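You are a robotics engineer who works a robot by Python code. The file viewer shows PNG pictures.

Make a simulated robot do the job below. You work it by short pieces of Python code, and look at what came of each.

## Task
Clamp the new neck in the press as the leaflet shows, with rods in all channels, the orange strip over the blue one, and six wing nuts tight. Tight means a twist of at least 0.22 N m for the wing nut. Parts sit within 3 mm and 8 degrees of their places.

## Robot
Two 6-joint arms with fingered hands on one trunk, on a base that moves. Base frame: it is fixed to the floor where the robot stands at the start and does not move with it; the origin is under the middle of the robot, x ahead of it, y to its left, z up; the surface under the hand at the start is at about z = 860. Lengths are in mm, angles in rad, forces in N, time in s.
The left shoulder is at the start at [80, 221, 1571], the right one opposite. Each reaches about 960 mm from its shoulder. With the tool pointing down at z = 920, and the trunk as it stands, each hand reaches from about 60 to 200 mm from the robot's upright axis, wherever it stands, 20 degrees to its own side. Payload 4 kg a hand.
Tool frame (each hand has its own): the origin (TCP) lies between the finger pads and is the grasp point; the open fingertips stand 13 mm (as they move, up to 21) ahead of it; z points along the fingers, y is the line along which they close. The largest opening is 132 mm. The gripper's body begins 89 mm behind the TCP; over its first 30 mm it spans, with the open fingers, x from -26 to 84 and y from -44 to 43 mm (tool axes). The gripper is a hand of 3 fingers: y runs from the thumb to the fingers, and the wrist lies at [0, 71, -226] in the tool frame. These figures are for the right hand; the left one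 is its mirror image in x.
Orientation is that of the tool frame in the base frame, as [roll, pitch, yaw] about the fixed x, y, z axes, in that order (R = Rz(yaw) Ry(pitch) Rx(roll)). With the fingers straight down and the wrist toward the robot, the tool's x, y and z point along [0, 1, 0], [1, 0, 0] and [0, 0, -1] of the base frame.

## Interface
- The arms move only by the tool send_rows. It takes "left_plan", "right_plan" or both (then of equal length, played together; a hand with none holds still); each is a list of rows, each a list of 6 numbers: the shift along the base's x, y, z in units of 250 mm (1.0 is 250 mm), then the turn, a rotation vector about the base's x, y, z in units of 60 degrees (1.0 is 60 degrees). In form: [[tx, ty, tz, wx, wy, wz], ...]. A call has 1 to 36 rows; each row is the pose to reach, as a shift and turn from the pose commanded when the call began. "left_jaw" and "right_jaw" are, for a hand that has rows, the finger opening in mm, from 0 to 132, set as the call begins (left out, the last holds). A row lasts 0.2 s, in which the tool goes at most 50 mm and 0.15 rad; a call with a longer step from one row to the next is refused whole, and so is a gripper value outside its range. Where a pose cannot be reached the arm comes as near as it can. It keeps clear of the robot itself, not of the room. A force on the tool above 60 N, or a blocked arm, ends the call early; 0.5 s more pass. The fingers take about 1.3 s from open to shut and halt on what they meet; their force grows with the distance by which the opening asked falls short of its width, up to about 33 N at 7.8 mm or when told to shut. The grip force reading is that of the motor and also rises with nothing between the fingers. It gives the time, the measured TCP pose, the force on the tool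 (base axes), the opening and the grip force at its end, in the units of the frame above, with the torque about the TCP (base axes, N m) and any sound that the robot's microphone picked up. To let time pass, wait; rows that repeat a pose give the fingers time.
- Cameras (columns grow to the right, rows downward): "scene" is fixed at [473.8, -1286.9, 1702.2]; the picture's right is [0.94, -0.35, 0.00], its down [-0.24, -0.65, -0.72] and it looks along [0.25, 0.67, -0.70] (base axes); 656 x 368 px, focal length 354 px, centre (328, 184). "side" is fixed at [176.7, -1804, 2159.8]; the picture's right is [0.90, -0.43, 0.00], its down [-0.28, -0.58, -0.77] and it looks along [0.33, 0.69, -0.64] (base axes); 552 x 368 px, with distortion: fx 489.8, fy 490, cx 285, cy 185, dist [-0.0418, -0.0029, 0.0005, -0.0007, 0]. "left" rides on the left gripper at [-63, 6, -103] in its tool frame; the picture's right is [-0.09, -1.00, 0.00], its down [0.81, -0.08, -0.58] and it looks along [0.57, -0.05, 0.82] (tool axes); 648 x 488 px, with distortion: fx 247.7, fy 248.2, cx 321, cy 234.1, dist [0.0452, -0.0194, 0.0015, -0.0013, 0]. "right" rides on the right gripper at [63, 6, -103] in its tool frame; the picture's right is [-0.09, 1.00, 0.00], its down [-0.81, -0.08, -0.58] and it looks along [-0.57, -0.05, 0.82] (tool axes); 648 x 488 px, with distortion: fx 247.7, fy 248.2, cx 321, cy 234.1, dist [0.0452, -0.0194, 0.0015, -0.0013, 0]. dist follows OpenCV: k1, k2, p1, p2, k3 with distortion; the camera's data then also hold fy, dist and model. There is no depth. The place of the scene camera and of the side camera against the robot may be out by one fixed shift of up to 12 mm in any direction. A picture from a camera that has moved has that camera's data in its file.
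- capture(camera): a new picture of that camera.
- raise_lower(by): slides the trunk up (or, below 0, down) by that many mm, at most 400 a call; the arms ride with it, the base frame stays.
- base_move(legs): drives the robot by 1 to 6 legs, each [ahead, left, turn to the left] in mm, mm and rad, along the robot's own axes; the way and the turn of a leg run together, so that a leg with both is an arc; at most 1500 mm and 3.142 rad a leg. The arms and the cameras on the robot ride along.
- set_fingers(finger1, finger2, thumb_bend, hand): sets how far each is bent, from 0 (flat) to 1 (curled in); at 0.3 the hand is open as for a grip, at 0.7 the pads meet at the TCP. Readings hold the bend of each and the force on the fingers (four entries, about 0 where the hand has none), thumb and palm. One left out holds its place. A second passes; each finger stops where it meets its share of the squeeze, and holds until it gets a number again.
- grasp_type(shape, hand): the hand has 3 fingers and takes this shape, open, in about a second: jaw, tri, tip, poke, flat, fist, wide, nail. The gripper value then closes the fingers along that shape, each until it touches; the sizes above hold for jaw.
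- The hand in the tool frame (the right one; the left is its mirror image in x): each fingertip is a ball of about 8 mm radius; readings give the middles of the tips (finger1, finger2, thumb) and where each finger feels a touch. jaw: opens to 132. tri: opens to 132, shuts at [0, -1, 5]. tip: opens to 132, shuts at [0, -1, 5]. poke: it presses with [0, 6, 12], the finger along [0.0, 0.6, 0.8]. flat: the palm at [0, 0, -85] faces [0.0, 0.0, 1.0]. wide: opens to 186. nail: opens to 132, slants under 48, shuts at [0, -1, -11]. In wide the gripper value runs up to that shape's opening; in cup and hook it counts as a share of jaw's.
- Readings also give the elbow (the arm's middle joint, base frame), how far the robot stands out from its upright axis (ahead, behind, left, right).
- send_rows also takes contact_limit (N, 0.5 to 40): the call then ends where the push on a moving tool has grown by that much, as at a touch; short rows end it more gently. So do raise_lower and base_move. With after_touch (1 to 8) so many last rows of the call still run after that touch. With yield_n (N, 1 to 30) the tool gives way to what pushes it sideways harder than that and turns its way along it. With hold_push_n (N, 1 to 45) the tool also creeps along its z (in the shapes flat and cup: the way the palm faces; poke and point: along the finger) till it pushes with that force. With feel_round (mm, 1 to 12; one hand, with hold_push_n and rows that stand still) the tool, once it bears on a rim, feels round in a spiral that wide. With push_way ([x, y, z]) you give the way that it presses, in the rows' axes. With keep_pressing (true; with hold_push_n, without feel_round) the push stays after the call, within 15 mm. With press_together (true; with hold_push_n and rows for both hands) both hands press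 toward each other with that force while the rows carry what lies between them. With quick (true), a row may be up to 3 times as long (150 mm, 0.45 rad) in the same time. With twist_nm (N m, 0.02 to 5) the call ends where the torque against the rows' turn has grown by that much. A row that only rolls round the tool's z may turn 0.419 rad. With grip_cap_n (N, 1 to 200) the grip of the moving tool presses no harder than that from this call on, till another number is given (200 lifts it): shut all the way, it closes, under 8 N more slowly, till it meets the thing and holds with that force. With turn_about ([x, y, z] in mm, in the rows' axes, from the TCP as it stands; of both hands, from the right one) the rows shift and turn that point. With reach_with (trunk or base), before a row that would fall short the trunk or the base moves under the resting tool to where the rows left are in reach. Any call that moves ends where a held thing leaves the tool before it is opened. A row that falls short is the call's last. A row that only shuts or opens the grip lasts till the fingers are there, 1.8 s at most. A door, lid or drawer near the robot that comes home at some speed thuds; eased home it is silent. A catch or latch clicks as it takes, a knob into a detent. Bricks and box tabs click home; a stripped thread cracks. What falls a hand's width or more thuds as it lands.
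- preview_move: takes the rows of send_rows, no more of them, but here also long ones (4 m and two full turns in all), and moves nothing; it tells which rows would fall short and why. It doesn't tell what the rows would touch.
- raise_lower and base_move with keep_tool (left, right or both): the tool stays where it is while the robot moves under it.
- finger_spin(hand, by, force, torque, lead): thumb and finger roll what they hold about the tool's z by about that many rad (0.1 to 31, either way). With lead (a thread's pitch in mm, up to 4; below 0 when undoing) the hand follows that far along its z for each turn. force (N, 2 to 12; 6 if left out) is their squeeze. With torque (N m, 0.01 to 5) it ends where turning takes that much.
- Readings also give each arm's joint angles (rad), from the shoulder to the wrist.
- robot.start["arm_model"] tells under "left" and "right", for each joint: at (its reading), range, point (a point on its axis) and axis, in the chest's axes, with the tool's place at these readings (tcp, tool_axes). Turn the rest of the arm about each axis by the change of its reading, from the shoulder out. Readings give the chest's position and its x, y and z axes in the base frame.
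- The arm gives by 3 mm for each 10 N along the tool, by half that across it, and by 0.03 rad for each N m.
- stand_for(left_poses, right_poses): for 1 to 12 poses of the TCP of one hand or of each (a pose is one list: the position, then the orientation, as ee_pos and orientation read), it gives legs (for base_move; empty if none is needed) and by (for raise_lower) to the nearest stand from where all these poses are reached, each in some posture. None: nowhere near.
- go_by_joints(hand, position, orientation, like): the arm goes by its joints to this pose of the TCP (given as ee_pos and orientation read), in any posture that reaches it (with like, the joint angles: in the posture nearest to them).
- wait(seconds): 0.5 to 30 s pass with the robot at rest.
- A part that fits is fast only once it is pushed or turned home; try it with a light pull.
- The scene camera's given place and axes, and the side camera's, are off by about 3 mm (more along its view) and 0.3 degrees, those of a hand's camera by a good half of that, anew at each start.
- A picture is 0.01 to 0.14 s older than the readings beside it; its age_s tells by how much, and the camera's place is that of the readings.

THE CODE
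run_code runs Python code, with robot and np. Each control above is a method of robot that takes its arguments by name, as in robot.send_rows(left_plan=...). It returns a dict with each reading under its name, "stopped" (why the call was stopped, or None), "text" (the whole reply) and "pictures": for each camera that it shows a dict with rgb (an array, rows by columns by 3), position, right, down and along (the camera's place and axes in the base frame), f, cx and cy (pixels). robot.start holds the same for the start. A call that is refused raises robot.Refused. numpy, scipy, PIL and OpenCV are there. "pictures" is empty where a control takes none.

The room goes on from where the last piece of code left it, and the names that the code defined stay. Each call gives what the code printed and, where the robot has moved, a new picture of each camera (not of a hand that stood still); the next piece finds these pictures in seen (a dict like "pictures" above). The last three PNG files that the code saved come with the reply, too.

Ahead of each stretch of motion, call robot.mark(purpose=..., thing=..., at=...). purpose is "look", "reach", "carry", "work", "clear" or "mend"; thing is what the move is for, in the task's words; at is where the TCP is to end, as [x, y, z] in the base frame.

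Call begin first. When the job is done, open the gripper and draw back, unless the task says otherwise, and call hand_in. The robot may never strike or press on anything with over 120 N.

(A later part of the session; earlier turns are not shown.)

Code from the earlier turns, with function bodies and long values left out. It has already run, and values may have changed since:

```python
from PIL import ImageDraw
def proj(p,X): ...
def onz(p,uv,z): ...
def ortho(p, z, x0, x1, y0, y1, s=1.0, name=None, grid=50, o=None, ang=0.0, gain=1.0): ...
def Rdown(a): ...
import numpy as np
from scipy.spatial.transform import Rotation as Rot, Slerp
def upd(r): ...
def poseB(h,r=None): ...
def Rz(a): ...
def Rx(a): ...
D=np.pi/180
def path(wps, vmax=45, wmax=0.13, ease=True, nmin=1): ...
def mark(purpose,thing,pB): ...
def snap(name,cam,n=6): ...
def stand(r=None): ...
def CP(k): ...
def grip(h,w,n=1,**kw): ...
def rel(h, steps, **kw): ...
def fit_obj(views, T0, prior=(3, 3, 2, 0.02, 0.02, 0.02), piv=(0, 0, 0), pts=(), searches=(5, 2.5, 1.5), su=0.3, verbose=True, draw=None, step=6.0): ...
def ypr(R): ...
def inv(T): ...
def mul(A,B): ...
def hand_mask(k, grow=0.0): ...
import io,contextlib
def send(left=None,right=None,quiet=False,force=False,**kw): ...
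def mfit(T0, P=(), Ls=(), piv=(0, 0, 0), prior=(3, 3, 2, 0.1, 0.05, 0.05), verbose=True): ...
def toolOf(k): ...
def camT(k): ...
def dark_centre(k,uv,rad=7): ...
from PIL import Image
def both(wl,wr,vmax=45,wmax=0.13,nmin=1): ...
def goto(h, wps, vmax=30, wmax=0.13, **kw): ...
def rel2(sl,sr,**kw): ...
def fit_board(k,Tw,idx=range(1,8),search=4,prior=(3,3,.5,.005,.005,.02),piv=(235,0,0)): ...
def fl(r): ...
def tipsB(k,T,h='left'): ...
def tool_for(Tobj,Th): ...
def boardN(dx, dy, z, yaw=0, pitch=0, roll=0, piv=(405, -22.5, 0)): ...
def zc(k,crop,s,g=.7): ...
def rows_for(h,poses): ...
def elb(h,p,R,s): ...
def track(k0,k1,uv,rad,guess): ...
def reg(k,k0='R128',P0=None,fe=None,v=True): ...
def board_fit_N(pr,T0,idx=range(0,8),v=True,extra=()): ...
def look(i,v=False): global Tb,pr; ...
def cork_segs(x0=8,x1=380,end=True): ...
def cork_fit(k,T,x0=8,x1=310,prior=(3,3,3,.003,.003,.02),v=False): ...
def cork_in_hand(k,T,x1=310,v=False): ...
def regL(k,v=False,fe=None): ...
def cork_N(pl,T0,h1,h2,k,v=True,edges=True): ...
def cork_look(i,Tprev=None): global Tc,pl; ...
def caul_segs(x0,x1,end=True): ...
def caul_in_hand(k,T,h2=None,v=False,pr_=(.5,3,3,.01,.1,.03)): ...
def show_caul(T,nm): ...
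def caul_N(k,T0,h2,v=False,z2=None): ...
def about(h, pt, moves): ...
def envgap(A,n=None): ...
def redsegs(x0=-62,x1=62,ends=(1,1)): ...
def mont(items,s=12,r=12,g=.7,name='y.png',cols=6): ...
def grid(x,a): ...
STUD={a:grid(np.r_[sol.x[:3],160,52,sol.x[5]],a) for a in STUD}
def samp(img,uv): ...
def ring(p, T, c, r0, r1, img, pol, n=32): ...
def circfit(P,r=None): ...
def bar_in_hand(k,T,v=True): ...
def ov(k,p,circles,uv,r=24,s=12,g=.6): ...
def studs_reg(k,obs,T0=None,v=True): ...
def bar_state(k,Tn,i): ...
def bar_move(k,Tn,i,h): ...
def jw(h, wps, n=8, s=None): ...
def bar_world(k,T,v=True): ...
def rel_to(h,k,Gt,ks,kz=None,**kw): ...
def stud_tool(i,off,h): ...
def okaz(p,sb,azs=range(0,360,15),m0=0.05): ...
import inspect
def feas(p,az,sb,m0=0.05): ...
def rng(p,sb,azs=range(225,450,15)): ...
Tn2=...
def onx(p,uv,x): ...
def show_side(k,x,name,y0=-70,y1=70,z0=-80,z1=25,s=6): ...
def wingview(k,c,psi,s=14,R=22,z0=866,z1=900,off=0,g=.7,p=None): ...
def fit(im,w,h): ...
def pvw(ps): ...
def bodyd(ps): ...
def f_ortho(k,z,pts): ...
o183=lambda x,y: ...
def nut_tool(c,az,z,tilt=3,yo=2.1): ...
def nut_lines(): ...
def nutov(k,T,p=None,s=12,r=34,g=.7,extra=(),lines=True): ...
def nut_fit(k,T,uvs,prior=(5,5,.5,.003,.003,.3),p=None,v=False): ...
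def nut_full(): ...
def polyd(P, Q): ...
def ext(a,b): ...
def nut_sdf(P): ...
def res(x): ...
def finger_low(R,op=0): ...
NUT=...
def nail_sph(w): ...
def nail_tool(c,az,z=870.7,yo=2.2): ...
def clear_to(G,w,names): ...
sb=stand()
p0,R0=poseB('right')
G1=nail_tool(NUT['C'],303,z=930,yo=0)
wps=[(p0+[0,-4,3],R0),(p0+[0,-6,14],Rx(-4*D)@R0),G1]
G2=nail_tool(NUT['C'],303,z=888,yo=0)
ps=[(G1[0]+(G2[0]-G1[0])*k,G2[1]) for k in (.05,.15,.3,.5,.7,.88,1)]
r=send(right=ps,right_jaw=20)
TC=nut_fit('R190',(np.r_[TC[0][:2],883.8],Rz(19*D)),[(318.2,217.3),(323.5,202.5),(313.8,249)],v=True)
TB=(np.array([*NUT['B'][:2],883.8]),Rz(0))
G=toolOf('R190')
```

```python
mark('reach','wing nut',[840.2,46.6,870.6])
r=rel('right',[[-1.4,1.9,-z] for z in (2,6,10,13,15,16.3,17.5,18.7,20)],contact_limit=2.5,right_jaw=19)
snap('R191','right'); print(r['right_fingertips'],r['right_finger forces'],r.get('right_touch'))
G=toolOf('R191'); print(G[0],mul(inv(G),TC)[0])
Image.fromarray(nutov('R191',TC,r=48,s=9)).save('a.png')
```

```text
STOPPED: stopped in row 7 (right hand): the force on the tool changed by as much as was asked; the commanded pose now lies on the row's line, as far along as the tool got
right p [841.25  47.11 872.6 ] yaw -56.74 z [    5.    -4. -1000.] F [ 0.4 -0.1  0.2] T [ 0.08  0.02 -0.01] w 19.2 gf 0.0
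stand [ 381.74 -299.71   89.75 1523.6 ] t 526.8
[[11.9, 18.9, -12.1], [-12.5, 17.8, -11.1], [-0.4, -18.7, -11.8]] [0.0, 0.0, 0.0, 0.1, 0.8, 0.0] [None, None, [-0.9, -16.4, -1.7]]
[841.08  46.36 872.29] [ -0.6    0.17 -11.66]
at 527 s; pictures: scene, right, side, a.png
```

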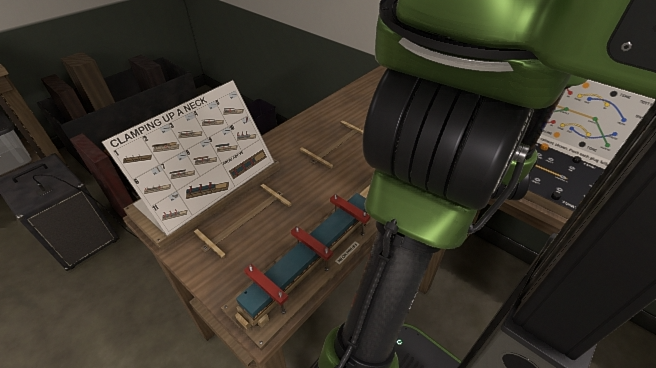

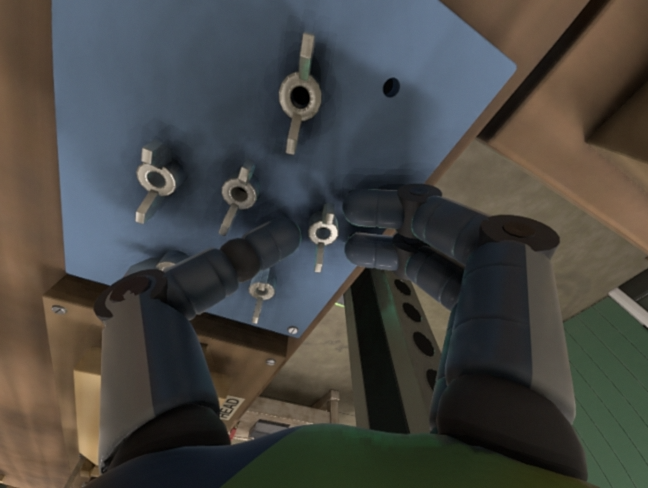

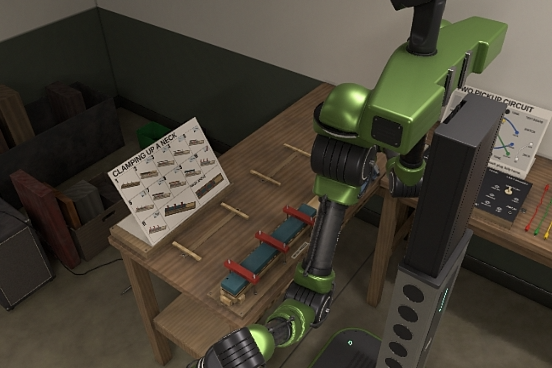

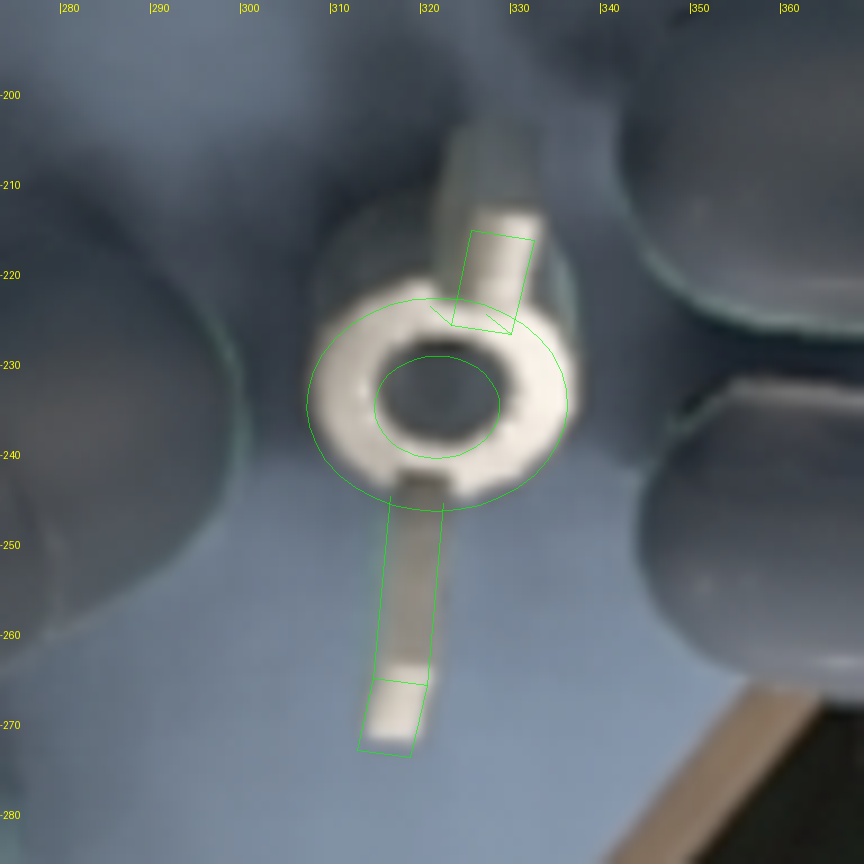

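```python
r=grip('right',0,n=2,grip_cap_n=6,hold_push_n=2.5)
snap('R192','right')
G=toolOf('R192'); print(G[0],mul(inv(G),TC)[0])
Image.fromarray(nutov('R192',TC,r=48,s=9,lines=False)).save('a.png')
```

```text
right p [841.08  47.21 871.8 ] yaw -56.74 z [    5.    -4. -1000.] F [-0.09 -0.18  3.1 ] T [-0.01 -0.02 -0.01] w 5.9 gf 5.5
stand [ 381.33 -299.84   89.75 1523.6 ] t 529.0
  tips [[11.3, 11.2, -11.1], [-11.7, 11.4, -11.0], [0.3, -11.5, -13.0]] ff [2.8, 2.4, 0.0, 0.0, 6.1, 0.0] touch [[9.9, 5.7, -10.9], [-10.7, 3.9, -11.5], [-0.5, -4.9, -10.0]]
[841.1   46.09 872.47] [ -0.45  -0.05 -11.48]
at 529 s; pictures: scene, right, side, a.png
```

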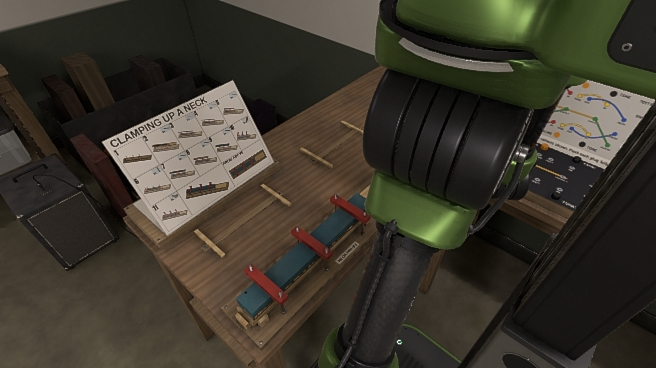

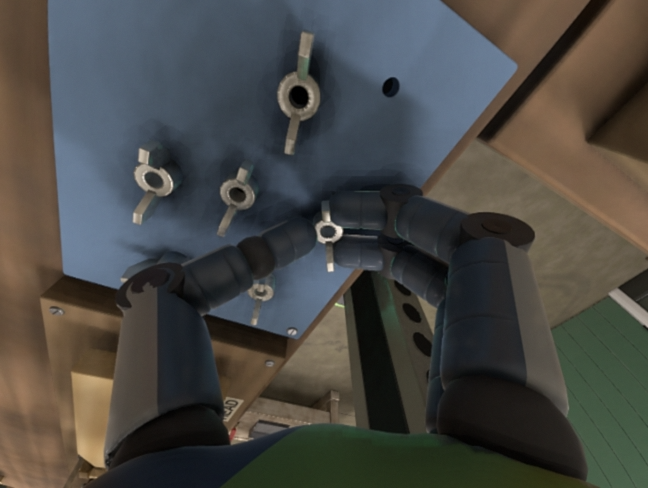

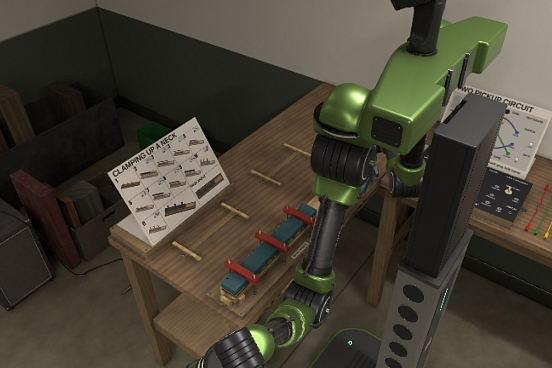

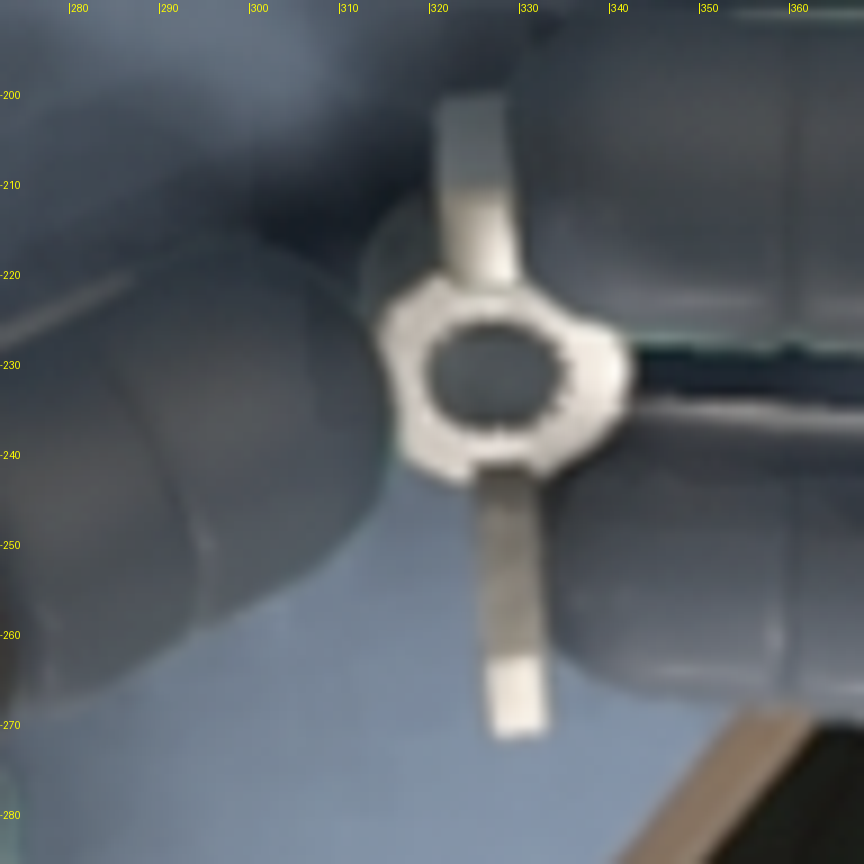

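```python
def nut_hand(k,uvs,T0=None,v=False):
    T0=T0 or (np.array([0,2,-11.6]),Rx(np.pi)); T=nut_fit(k,T0,uvs,prior=(3,3,.4,.15,.15,.3),p=camT(k),v=v)
    print(k,'nut in tool',T[0],'axis',-T[1][:,2],'ypr',ypr(T[1]@Rx(np.pi))); return T
NH=nut_hand('R192',[(327.2,230.9),(325.8,215.8),(329.6,266.5)],v=True)
print('world axis',(toolOf('R192')[1]@NH[1])[:,2])
Image.fromarray(nutov('R192',NH,p=camT('R192'),r=44,s=9)).save('a.png')
sb=stand(); TS=Tn2
SW={a:TS[0]+TS[1]@STUD[a] for a in STUD}; print(SW)
for a in SW: print(a,[az for az in range(285,450,5) if feas(SW[a]-[0,0,4],az,sb)==1])
```

```text
res/sig [ 0.1  0.9 -0.  -0.1 -0.1 -0.8] 
  dx [ 1.32 -0.69  0.17] drot [ 0.52  0.56 -1.13]  sd [0.31 0.11 0.37 0.87 0.54 0.32]
R192 nut in tool [  1.32   2.69 -11.77] axis [-0.01 -0.01  1.  ] ypr [ 1.12 -0.56  0.51]
world axis [0.01 0.   1.  ]
{(0, 0): array([123.09,  37.62, 974.2 ]), (0, 1): array([122.62, 141.61, 974.78]), (1, 0): array([283.09,  38.34, 974.39]), (1, 1): array([282.62, 142.33, 974.97]), (2, 0): array([443.09,  39.06, 974.58]), (2, 1): array([442.62, 143.06, 975.15])}
(0, 0) [340, 345, 350, 355, 360, 365, 370, 375, 380, 385, 390, 395, 400, 405, 410, 415, 420, 425, 430, 435, 440, 445]
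(0, 1) [335, 340, 345, 350, 355, 360, 365, 370, 375, 380, 385, 390, 395, 400, 405, 410]
(1, 0) [330, 335, 340, 345, 350, 355, 360, 365, 370, 375, 380, 385, 390, 395, 400, 405, 410, 415, 420]
(1, 1) [320, 325, 330, 335, 340, 345, 350, 355, 360, 365, 370, 375, 380, 385, 390, 395, 400, 405, 410, 415]
(2, 0) [310, 315, 320, 325, 330, 335, 340, 345, 350, 355, 360, 365, 370, 375, 380, 385, 390, 395]
(2, 1) [305, 310, 315, 320, 325, 330, 335, 340, 345, 350, 355, 360, 365, 370, 375, 380, 385, 390]
at 529 s; pictures: a.png
```

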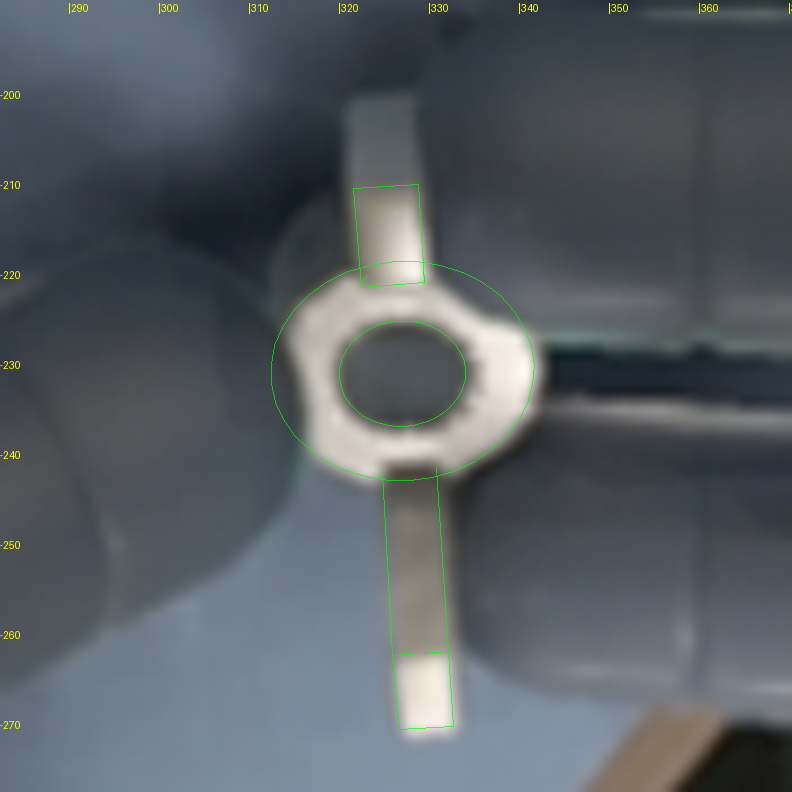

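```python
BH=10.0
def stud_pose(tip,az,h,NH,off=(0,0)):
    # tool pose that puts the nut's base h above the tip, nut axis upright
    R0=Rdown(az*D); a=R0@NH[1][:,2]; R=Rot.from_rotvec(np.cross(a,[0,0,1])).as_matrix()@R0
    base=NH[0]+NH[1]@[0,0,-BH]; return np.array(tip,float)+[0,0,h]+R0@[off[0],off[1],0]-R@base,R
def carry_path(G1,vb=105):
    p0,R0=poseB('right'); a0=np.degrees(np.arctan2(R0[1,1],R0[0,1]))%360; a1=np.degrees(np.arctan2(G1[1][1,1],G1[1][0,1]))%360
    a0+=360*(a0<200); a1+=360*(a1<200); um=(min(p0[0],800)+G1[0][0])/2
    wps=[(p0+[0,0,26],R0),(np.array([p0[0]-50,(p0[1]+vb)/2,940]),Rdown((a0+(a1-a0)*.1)*D)),(np.array([max(660,um+60),vb,990.]),Rdown((a0+(a1-a0)*.35)*D)),(np.array([(max(660,um+60)+G1[0][0])/2,(vb+G1[0][1])/2+10,1000.]),Rdown((a0+(a1-a0)*.7)*D)),G1]
    ps=[(p0+[0,0,6],R0),(p0+[0,0,16],R0)]+path([(p0+[0,0,16],R0)]+wps,46,.14); return ps
GH=stud_pose(SW[(1,0)],405,12,NH,(-8,6)); print(GH[0])
ps=carry_path(GH); print(len(ps),min(bodyd(ps)),pvw(ps)); print(np.round([a[0] for a in ps]).tolist())
mark('carry','wing nut',GH[0])
r=send(right=ps,grip_cap_n=11); print(r['stopped'],r['right_finger forces'],r['right_fingertips'])
snap('R193','right')
p=CP('R193'); Tw=mul(toolOf('R193'),NH)
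def stud_lines(tip):
    t=np.linspace(0,2*np.pi,25); return [tip+np.c_[rr*np.cos(t),rr*np.sin(t),0*t+z] for rr,z in ((2.1,0),(3,-16))]
Image.fromarray(nutov('R193',Tw,r=60,s=8,extra=stud_lines(SW[(1,0)]))).save('a.png')
```

```text
[292.02  34.24 984.59]
18 315 every row is in reach
[[841.0, 47.0, 878.0], [841.0, 47.0, 888.0], [839.0, 49.0, 906.0], [814.0, 65.0, 927.0], [780.0, 80.0, 946.0], [743.0, 92.0, 965.0], [704.0, 101.0, 980.0], [664.0, 105.0, 990.0], [626.0, 104.0, 993.0], [587.0, 99.0, 996.0], [549.0, 93.0, 998.0], [510.0, 86.0, 1000.0], [470.0, 79.0, 1000.0], [428.0, 70.0, 999.0], [387.0, 60.0, 996.0], [345.0, 49.0, 992.0], [310.0, 40.0, 987.0], [292.0, 34.0, 985.0]]
right p [292.53  34.93 984.1 ] yaw 44.85 z [   -6.    11. -1000.] F [-1.42  0.31  0.2 ] T [-0.   -0.01 -0.01] w 4.4 gf 10.4
stand [ 380.51 -300.31   89.76 1522.5 ] t 533.9
None [5.2, 3.9, 0.0, 0.1, 8.9, 0.0] [[12.5, 9.9, -11.4], [-12.0, 9.7, -10.8], [0.6, -10.9, -11.7]]
at 534 s; pictures: scene, right, side, a.png
```

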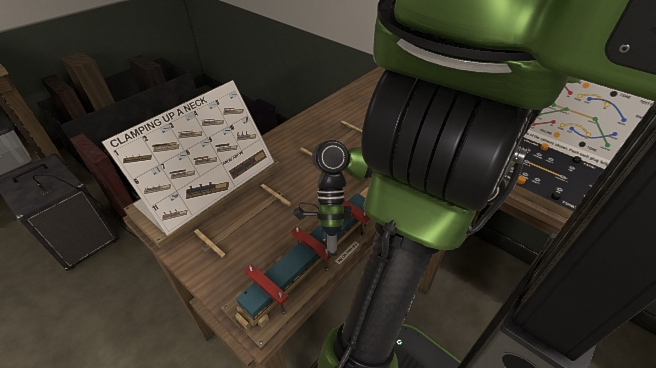

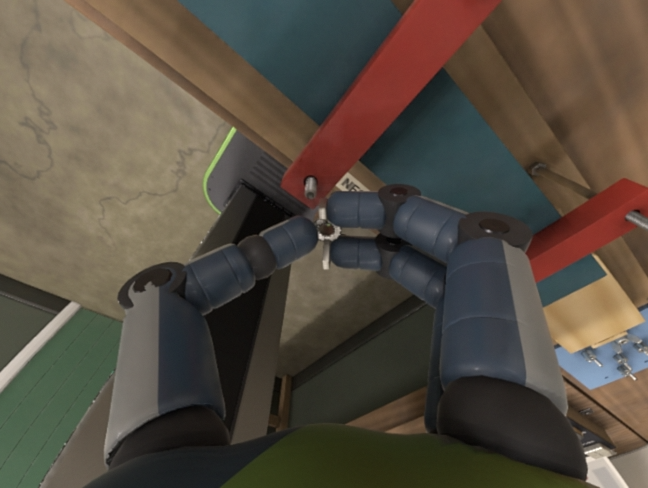

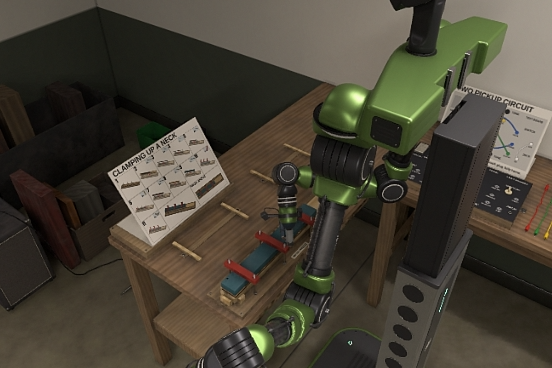

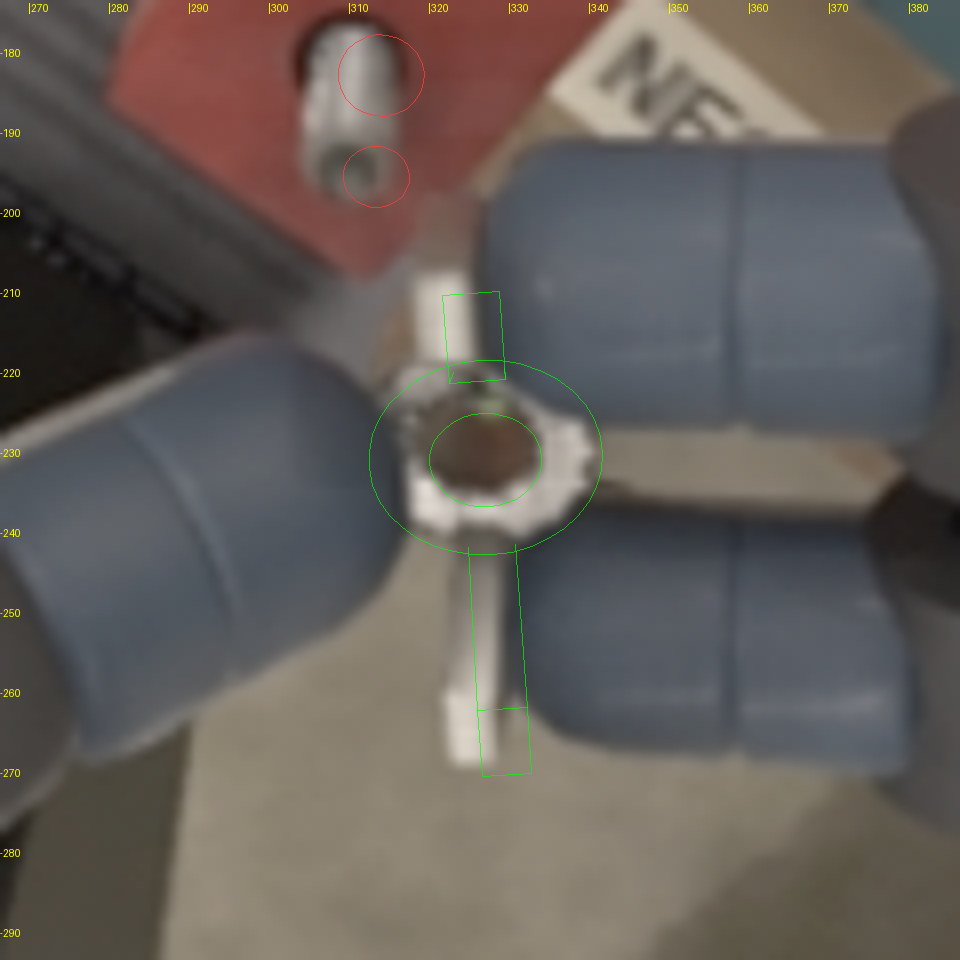

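```python
NH1=nut_hand('R193',[(326.0,229.2),(322.2,213.2),(325.3,264.5)],T0=(NH[0]+[0,0,.7],NH[1]),v=True)
def ovz(k,T,p,extra=(),r=36,s=13,g=.7): return nutov(k,T,p=p,r=r,s=s,extra=extra,g=g)
Image.fromarray(ovz('R193',NH1,camT('R193'),extra=[NH1[0]+nut_full()[1]@NH1[1].T])).save('a.png')
mont([('R193',(310.3,194.0)),('R193',(310.5,181))],s=16,r=14,name='b.png')
p=CP('R193'); print(onz(p,(310.3,194.0),SW[(1,0)][2]),SW[(1,0)])
```

```text
res/sig [-0.1  0.2  0.  -0.   0.  -0.2] 
  dx [0.62 0.51 0.03] drot [-7.21  0.81 -1.1 ]  sd [0.3  0.11 0.37 0.88 0.55 0.33]
R193 nut in tool [  1.95   2.19 -11.1 ] axis [-0.03  0.12  0.99] ypr [ 2.27 -1.32 -6.72]
[281.27  38.02 974.39] [283.09  38.34 974.39]
at 534 s; pictures: a.png, b.png
```

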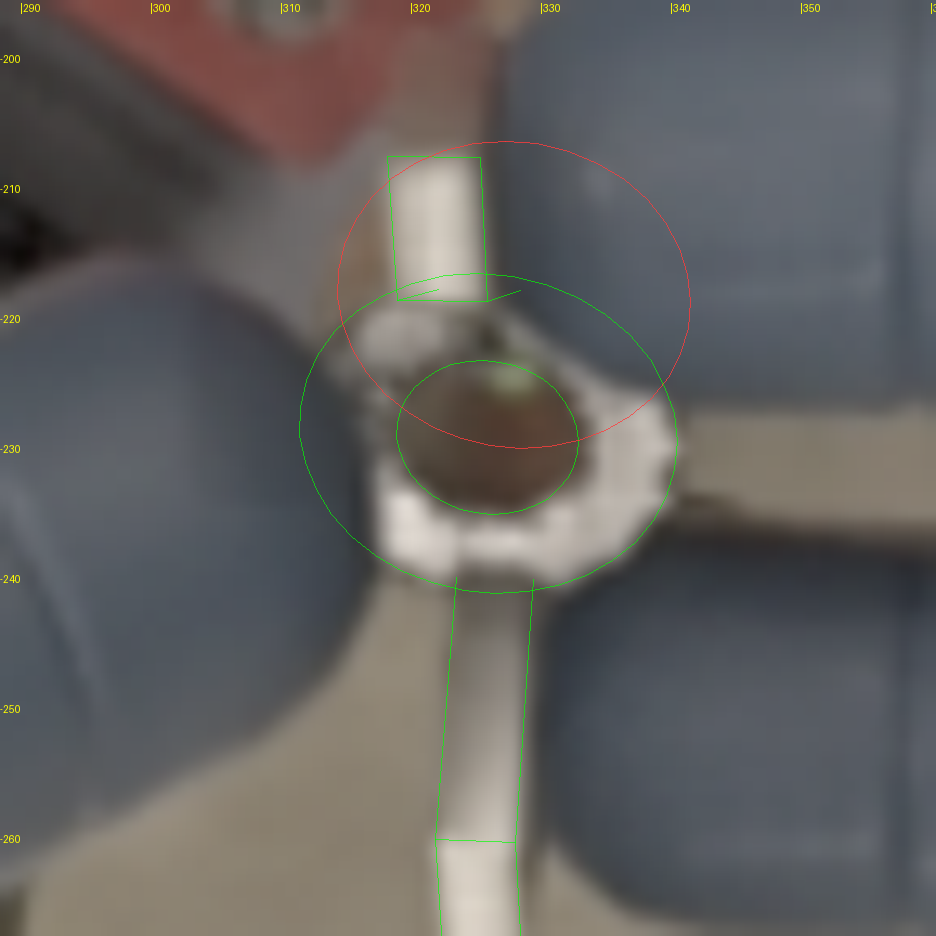

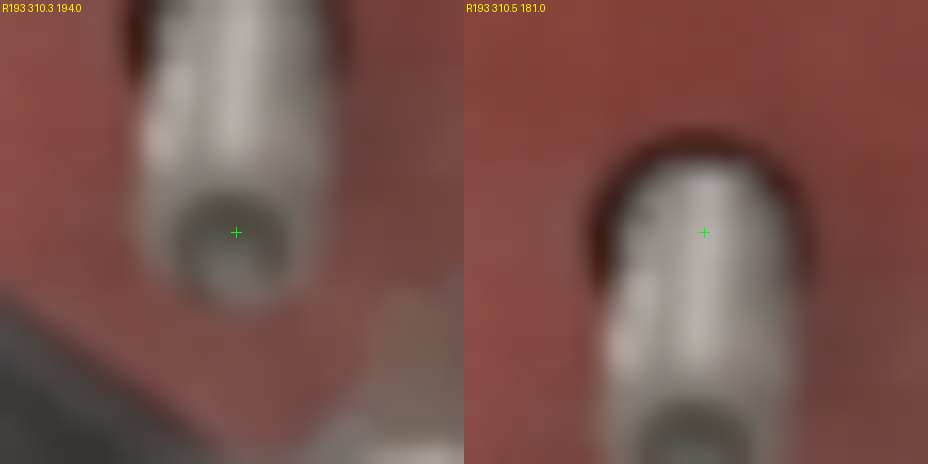

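```python
tip=onz(p,(310.1,194.9),974.8); print(tip)
NH=NH1
Gt=stud_pose(tip,405,3.5,NH); mark('carry','wing nut',Gt[0])
r=rel_to('right','R193',Gt,[.45,.85,1,1],[.2,.6,.9,1])
snap('R194','right'); print(r['right_finger forces'])
G=toolOf('R194'); Tw=mul(G,NH); print('base - tip',Tw[0]+Tw[1]@[0,0,-BH]-tip,Tw[1][:,2])
def stud_lines(tip):
    t=np.linspace(0,2*np.pi,25); return [tip+np.c_[rr*np.cos(t),rr*np.sin(t),0*t+z] for rr,z in ((2.1,0),(3,-16))]
Image.fromarray(nutov('R194',Tw,r=48,s=10,extra=stud_lines(tip))).save('a.png')
```

```text
[281.39  37.73 974.8 ]
move [-12.08   0.55  -5.11] [-4.28  5.46  0.12]
right p [279.36  34.25 980.  ] yaw 45.00 z [ -96.  -62. -993.] F [-0.16  0.76  0.7 ] T [0.02 0.04 0.  ] w 4.4 gf 10.9
stand [ 380.65 -300.26   89.75 1522.5 ] t 535.0
[5.2, 3.8, 0.0, 0.1, 8.7, 0.0]
base - tip [ 0.87 -1.11  5.68] [-0.  0.  1.]
at 535 s; pictures: scene, right, side, a.png
```

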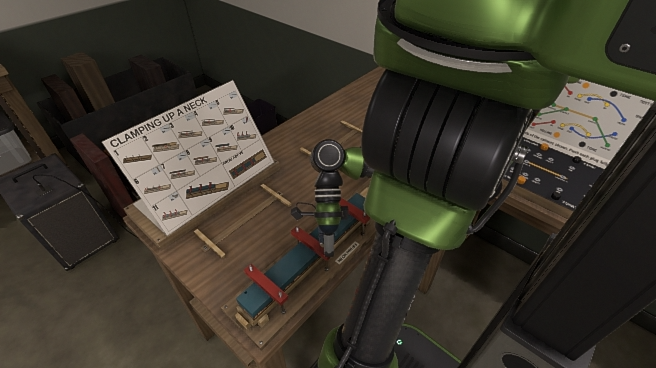

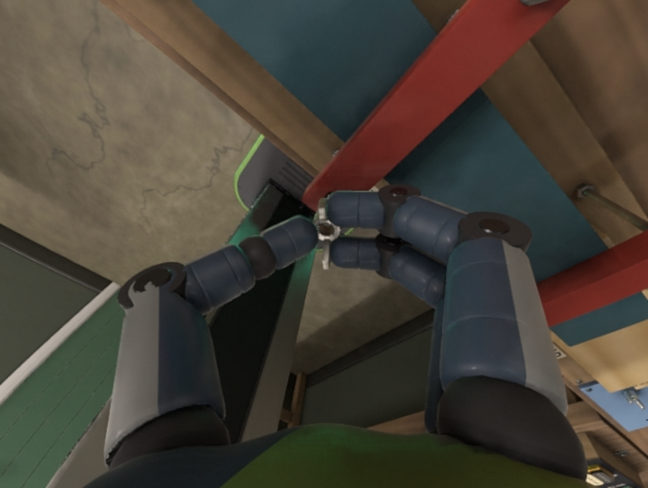

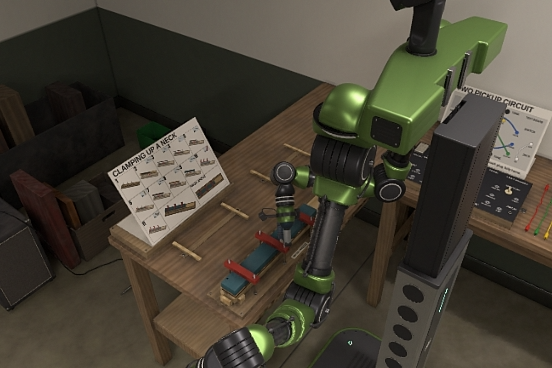

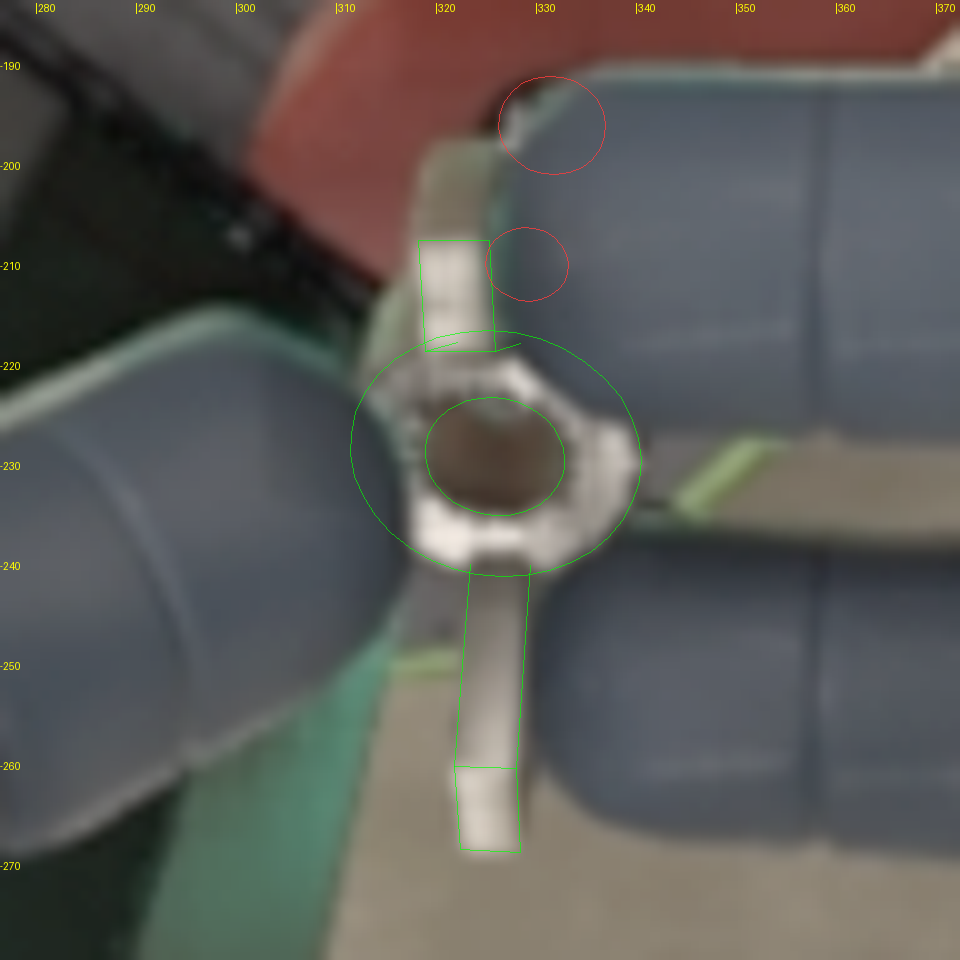

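```python
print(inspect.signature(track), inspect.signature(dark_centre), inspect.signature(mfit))
def omatch(k0,k1,z,box,s=4,hm=3):
    # shift (mm) of the ortho view at height z of k1 against k0, inside box, hand masked
    ims=[];ms=[]
    for k in (k0,k1):
        p=CP(k); ims.append(ortho(p,z,*box,s=s).astype(np.float32)); q=dict(p); q['rgb']=np.repeat((hand_mask(k,hm)>0).astype(np.uint8)[...,None]*255,3,2); ms.append(ortho(q,z,*box,s=s)[...,0])
    return ims,ms
ims,ms=omatch('R193','R194',958.8,(260,305,15,110),s=8)
Image.fromarray(np.concatenate([(255*(i/255)**.7).astype(np.uint8) for i in ims],1)).save('a.png'); print(ms[0].mean(),ms[1].mean())
for k,uv in (('R193',(279.3,185.3)),('R194',(300.3,199.5))): print(onz(CP(k),uv,958.8))
```

```text
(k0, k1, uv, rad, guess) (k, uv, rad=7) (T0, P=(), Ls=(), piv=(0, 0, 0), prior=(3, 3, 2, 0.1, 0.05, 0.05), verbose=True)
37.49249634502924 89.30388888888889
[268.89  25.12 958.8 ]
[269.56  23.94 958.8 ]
at 535 s; pictures: a.png
```

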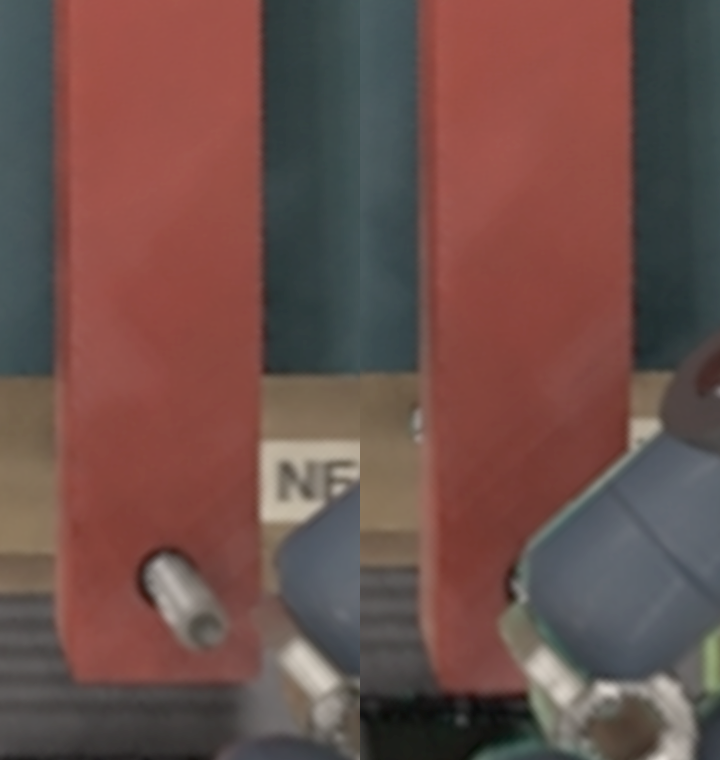

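```python
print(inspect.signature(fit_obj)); print([ (np.round(s[0],1),np.round(s[1],1)) for s in redsegs()][:12])
def bar_fit(k,T,v=False,pr=(2,2,2,.003,.003,.01)):
    with contextlib.redirect_stdout(io.StringIO()) as f:
        T=fit_obj([(CP(k),redsegs(),hand_mask(k,4))],T,prior=pr,searches=(4,2,1.5),step=2.)
    if v: print(f.getvalue())
    print(k,T[0],ypr(T[1])); return T
def barov(k,T,name):
    I=Image.fromarray(zc(k,(0,0,648,488),2,.7)); d=ImageDraw.Draw(I)
    for s in redsegs():
        X=np.array(s[0])+(np.array(s[1])-np.array(s[0]))*np.linspace(0,1,20)[:,None]; uv=proj(CP(k),T[0]+X@T[1].T)
        for a in uv: d.point(tuple((a+.5)*2),fill=(0,255,0))
    I.crop((480,0,1200,560)).save(name)
T0=((SW[(1,0)]+SW[(1,1)])/2+[-1.8,-.3,-16],Rz(np.pi/2))
Ba=bar_fit('R193',T0,True); Bb=bar_fit('R194',Ba,True)
barov('R193',Ba,'a.png'); barov('R194',Bb,'b.png')
tipa=onz(CP('R193'),(310.1,194.9),Ba[0][2]+16); tb=inv(Ba)[0]+inv(Ba)[1]@tipa; print('tip in bar',tb)
tipb=Bb[0]+Bb[1]@tb; print('base - tip',Tw[0]+Tw[1]@[0,0,-BH]-tipb)
```

```text
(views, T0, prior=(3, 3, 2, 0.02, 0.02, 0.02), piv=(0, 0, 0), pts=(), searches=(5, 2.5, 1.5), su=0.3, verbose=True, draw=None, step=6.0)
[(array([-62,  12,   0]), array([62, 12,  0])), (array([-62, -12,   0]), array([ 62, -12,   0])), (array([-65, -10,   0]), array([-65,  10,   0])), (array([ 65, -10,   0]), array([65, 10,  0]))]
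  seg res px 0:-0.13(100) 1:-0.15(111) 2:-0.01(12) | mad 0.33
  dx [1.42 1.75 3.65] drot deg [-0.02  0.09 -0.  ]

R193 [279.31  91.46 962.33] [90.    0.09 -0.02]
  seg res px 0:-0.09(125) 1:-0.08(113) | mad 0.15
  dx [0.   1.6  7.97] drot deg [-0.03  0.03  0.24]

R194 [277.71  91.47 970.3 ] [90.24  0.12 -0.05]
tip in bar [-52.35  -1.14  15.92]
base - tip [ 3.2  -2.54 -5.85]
at 535 s; pictures: a.png, b.png
```

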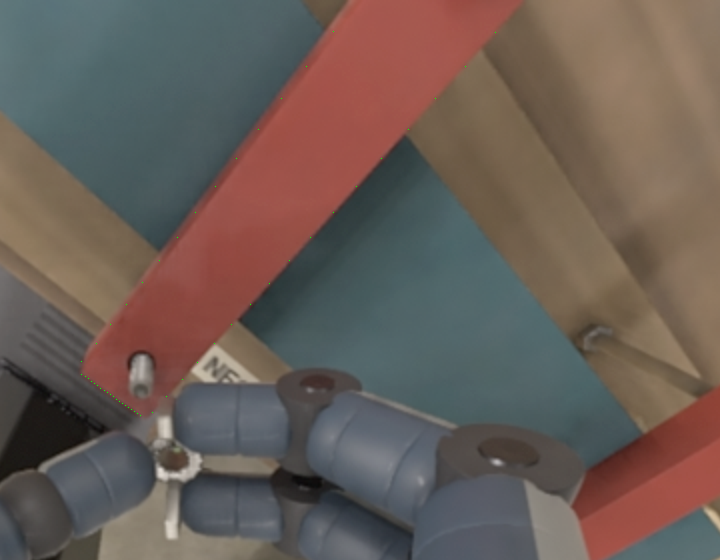

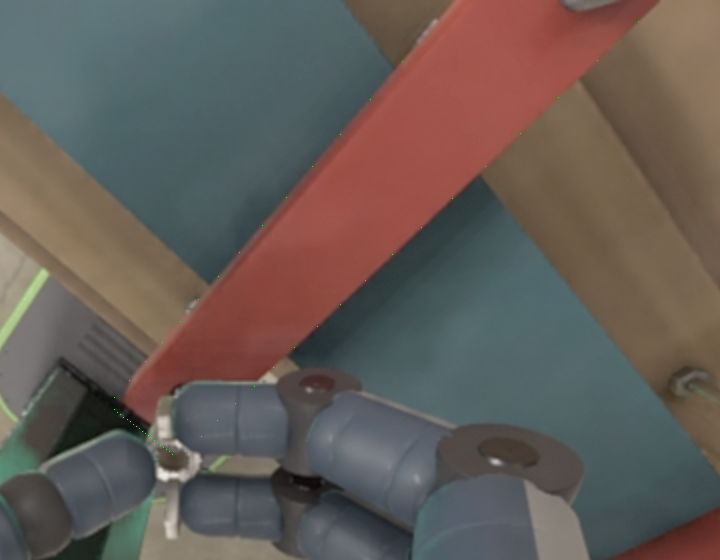

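```python
def bar_sil(k,T):
    c=inv(T)[0]+inv(T)[1]@CP(k)['position']; S=[]
    for s in (1,-1):
        z=-15.5 if s*c[1]>12 else 0; S.append((np.array([-62,12*s,z]),np.array([62,12*s,z])))
        z=-15.5 if s*c[0]>65 else 0; S.append((np.array([65*s,-10.5,z]),np.array([65*s,10.5,z])))
    return S
def bar_fit(k,T,v=False,pr=(2,2,1.2,.002,.002,.01),hm=2):
    with contextlib.redirect_stdout(io.StringIO()) as f:
        T=fit_obj([(CP(k),bar_sil(k,T),hand_mask(k,hm))],T,prior=pr,searches=(4,2,1.5),step=1.5)
    if v: print(f.getvalue())
    print(k,T[0],ypr(T[1])); return T
Ba=bar_fit('R193',T0,True); Bb=bar_fit('R194',Ba,True)
for k,B,uv in (('R193',Ba,(295,197)),('R194',Bb,(308,206.5))): print(inv(B)[0]+inv(B)[1]@onz(CP(k),uv,B[0][2]))
tipa=onz(CP('R193'),(310.1,194.9),Ba[0][2]+16); tb=inv(Ba)[0]+inv(Ba)[1]@tipa; print('tip in bar',tb)
tipb=Bb[0]+Bb[1]@tb; print('base - tip',Tw[0]+Tw[1]@[0,0,-BH]-tipb)
mont([('R193',(295,197)),('R194',(308,206.5))],s=16,r=14,name='b.png',g=.5)
```

```text
Traceback (most recent call last):
  File "code327", line 12, in <module>
    Ba=bar_fit('R193',T0,True); Bb=bar_fit('R194',Ba,True)
  File "code327", line 9, in bar_fit
    T=fit_obj([(CP(k),bar_sil(k,T),hand_mask(k,hm))],T,prior=pr,searches=(4,2,1.5),step=1.5)
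IndexError: tuple index out of range
at 535 s; pictures: none, as the robot has not moved
```

```python
print(redsegs())
RS=redsegs()
def bar_sil(k,T):
    c=inv(T)[0]+inv(T)[1]@CP(k)['position']; S=[]
    for sg in RS:
        a,b=np.array(sg[0],float),np.array(sg[1],float); m=(a+b)/2
        low=(m[1]*c[1]>144) if abs(m[1])>11 else (m[0]*c[0]>65*65)
        if low: a[2]=b[2]=-15.5
        S.append((a,b)+tuple(sg[2:]))
    return S
Ba=bar_fit('R193',T0,True); Bb=bar_fit('R194',Ba,True)
for k,B,uv in (('R193',Ba,(295,197)),('R194',Bb,(308,206.5))): print(inv(B)[0]+inv(B)[1]@onz(CP(k),uv,B[0][2]))
tipa=onz(CP('R193'),(310.1,194.9),Ba[0][2]+16); tb=inv(Ba)[0]+inv(Ba)[1]@tipa; print('tip in bar',tb)
tipb=Bb[0]+Bb[1]@tb; print('base - tip',Tw[0]+Tw[1]@[0,0,-BH]-tipb)
mont([('R193',(295,197)),('R194',(308,206.5))],s=16,r=14,name='b.png',g=.5)
```

```text
[([-62, 12, 0], [62, 12, 0], [0, 1, 0], -1, (1, 0.2, -0.5)), ([-62, -12, 0], [62, -12, 0], [0, -1, 0], -1, (1, 0.2, -0.5)), ([-65, -10, 0], [-65, 10, 0], [-1, 0, 0], -1, (1, 0.2, -0.5)), ([65, -10, 0], [65, 10, 0], [1, 0, 0], -1, (1, 0.2, -0.5))]
  seg res px 0:0.04(135) 1:-0.05(148) 2:-0.01(19) | mad 0.14
  dx [-0.69  0.14 -1.05] drot deg [-0.01  0.04  0.22]

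R193 [280.91  89.35 957.62] [90.22  0.04 -0.01]
  seg res px 0:-0.06(154) 1:-0.07(156) | mad 0.15
  dx [ 0.01 -0.48  2.27] drot deg [0.02 0.03 0.03]

R194 [281.4   89.36 959.89] [90.25  0.06  0.01]
[-65.     1.1   -0.04]
[-65.33   6.33  -0.07]
tip in bar [-52.1   -0.59  15.96]
base - tip [ 0.04 -0.66  4.56]
at 535 s; pictures: b.png
```

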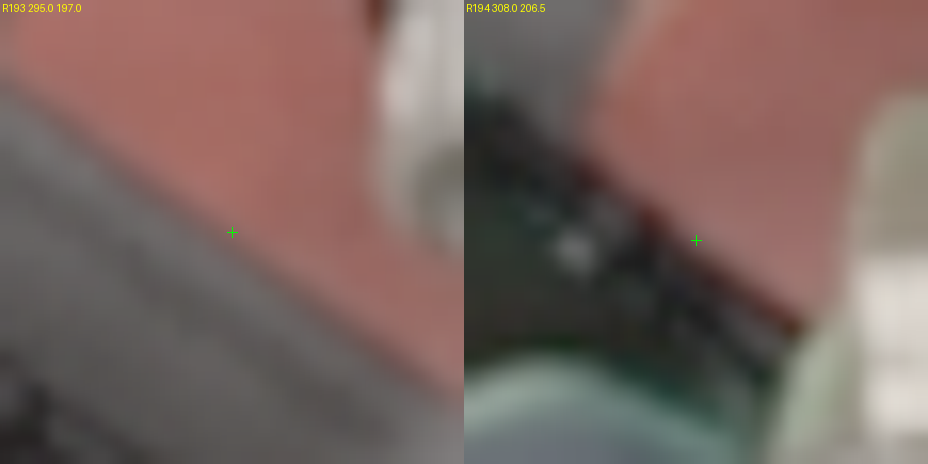

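```python
mark('carry','wing nut',poseB('right')[0]-[0,0,7.5])
r=rel('right',[[0,.2,-z] for z in (2,3.5,4.7,5.8,6.8,7.8,8.8,9.8,10.8,12)],contact_limit=2.5)
print(r['right_finger forces'],r['right_fingertips'],[l for l in r['text'].split('\n') if 'sound' in l or 'heard' in l])
snap('R195','right')
G=toolOf('R195'); Tw=mul(G,NH); Bc=bar_fit('R195',Bb)
print('base - tip',Tw[0]+Tw[1]@[0,0,-BH]-(Bc[0]+Bc[1]@tb))
Image.fromarray(nutov('R195',Tw,r=48,s=10,extra=stud_lines(Bc[0]+Bc[1]@tb))).save('a.png')
```

```text
right p [279.31  35.64 966.5 ] yaw 45.00 z [ -96.  -62. -993.] F [1.12 0.19 1.  ] T [-0.   -0.01  0.01] w 4.1 gf 11.3
stand [ 380.61 -300.13   89.75 1522.5 ] t 537.4
[5.2, 3.8, 0.0, 0.0, 7.7, 0.0] [[12.5, 9.9, -11.4], [-12.0, 9.7, -10.8], [-0.6, -9.2, -12.0]] []
R195 [281.57  89.35 959.29] [90.3  0.1  0. ]
base - tip [-0.7  -1.04 -7.55]
at 537 s; pictures: scene, right, side, a.png
```

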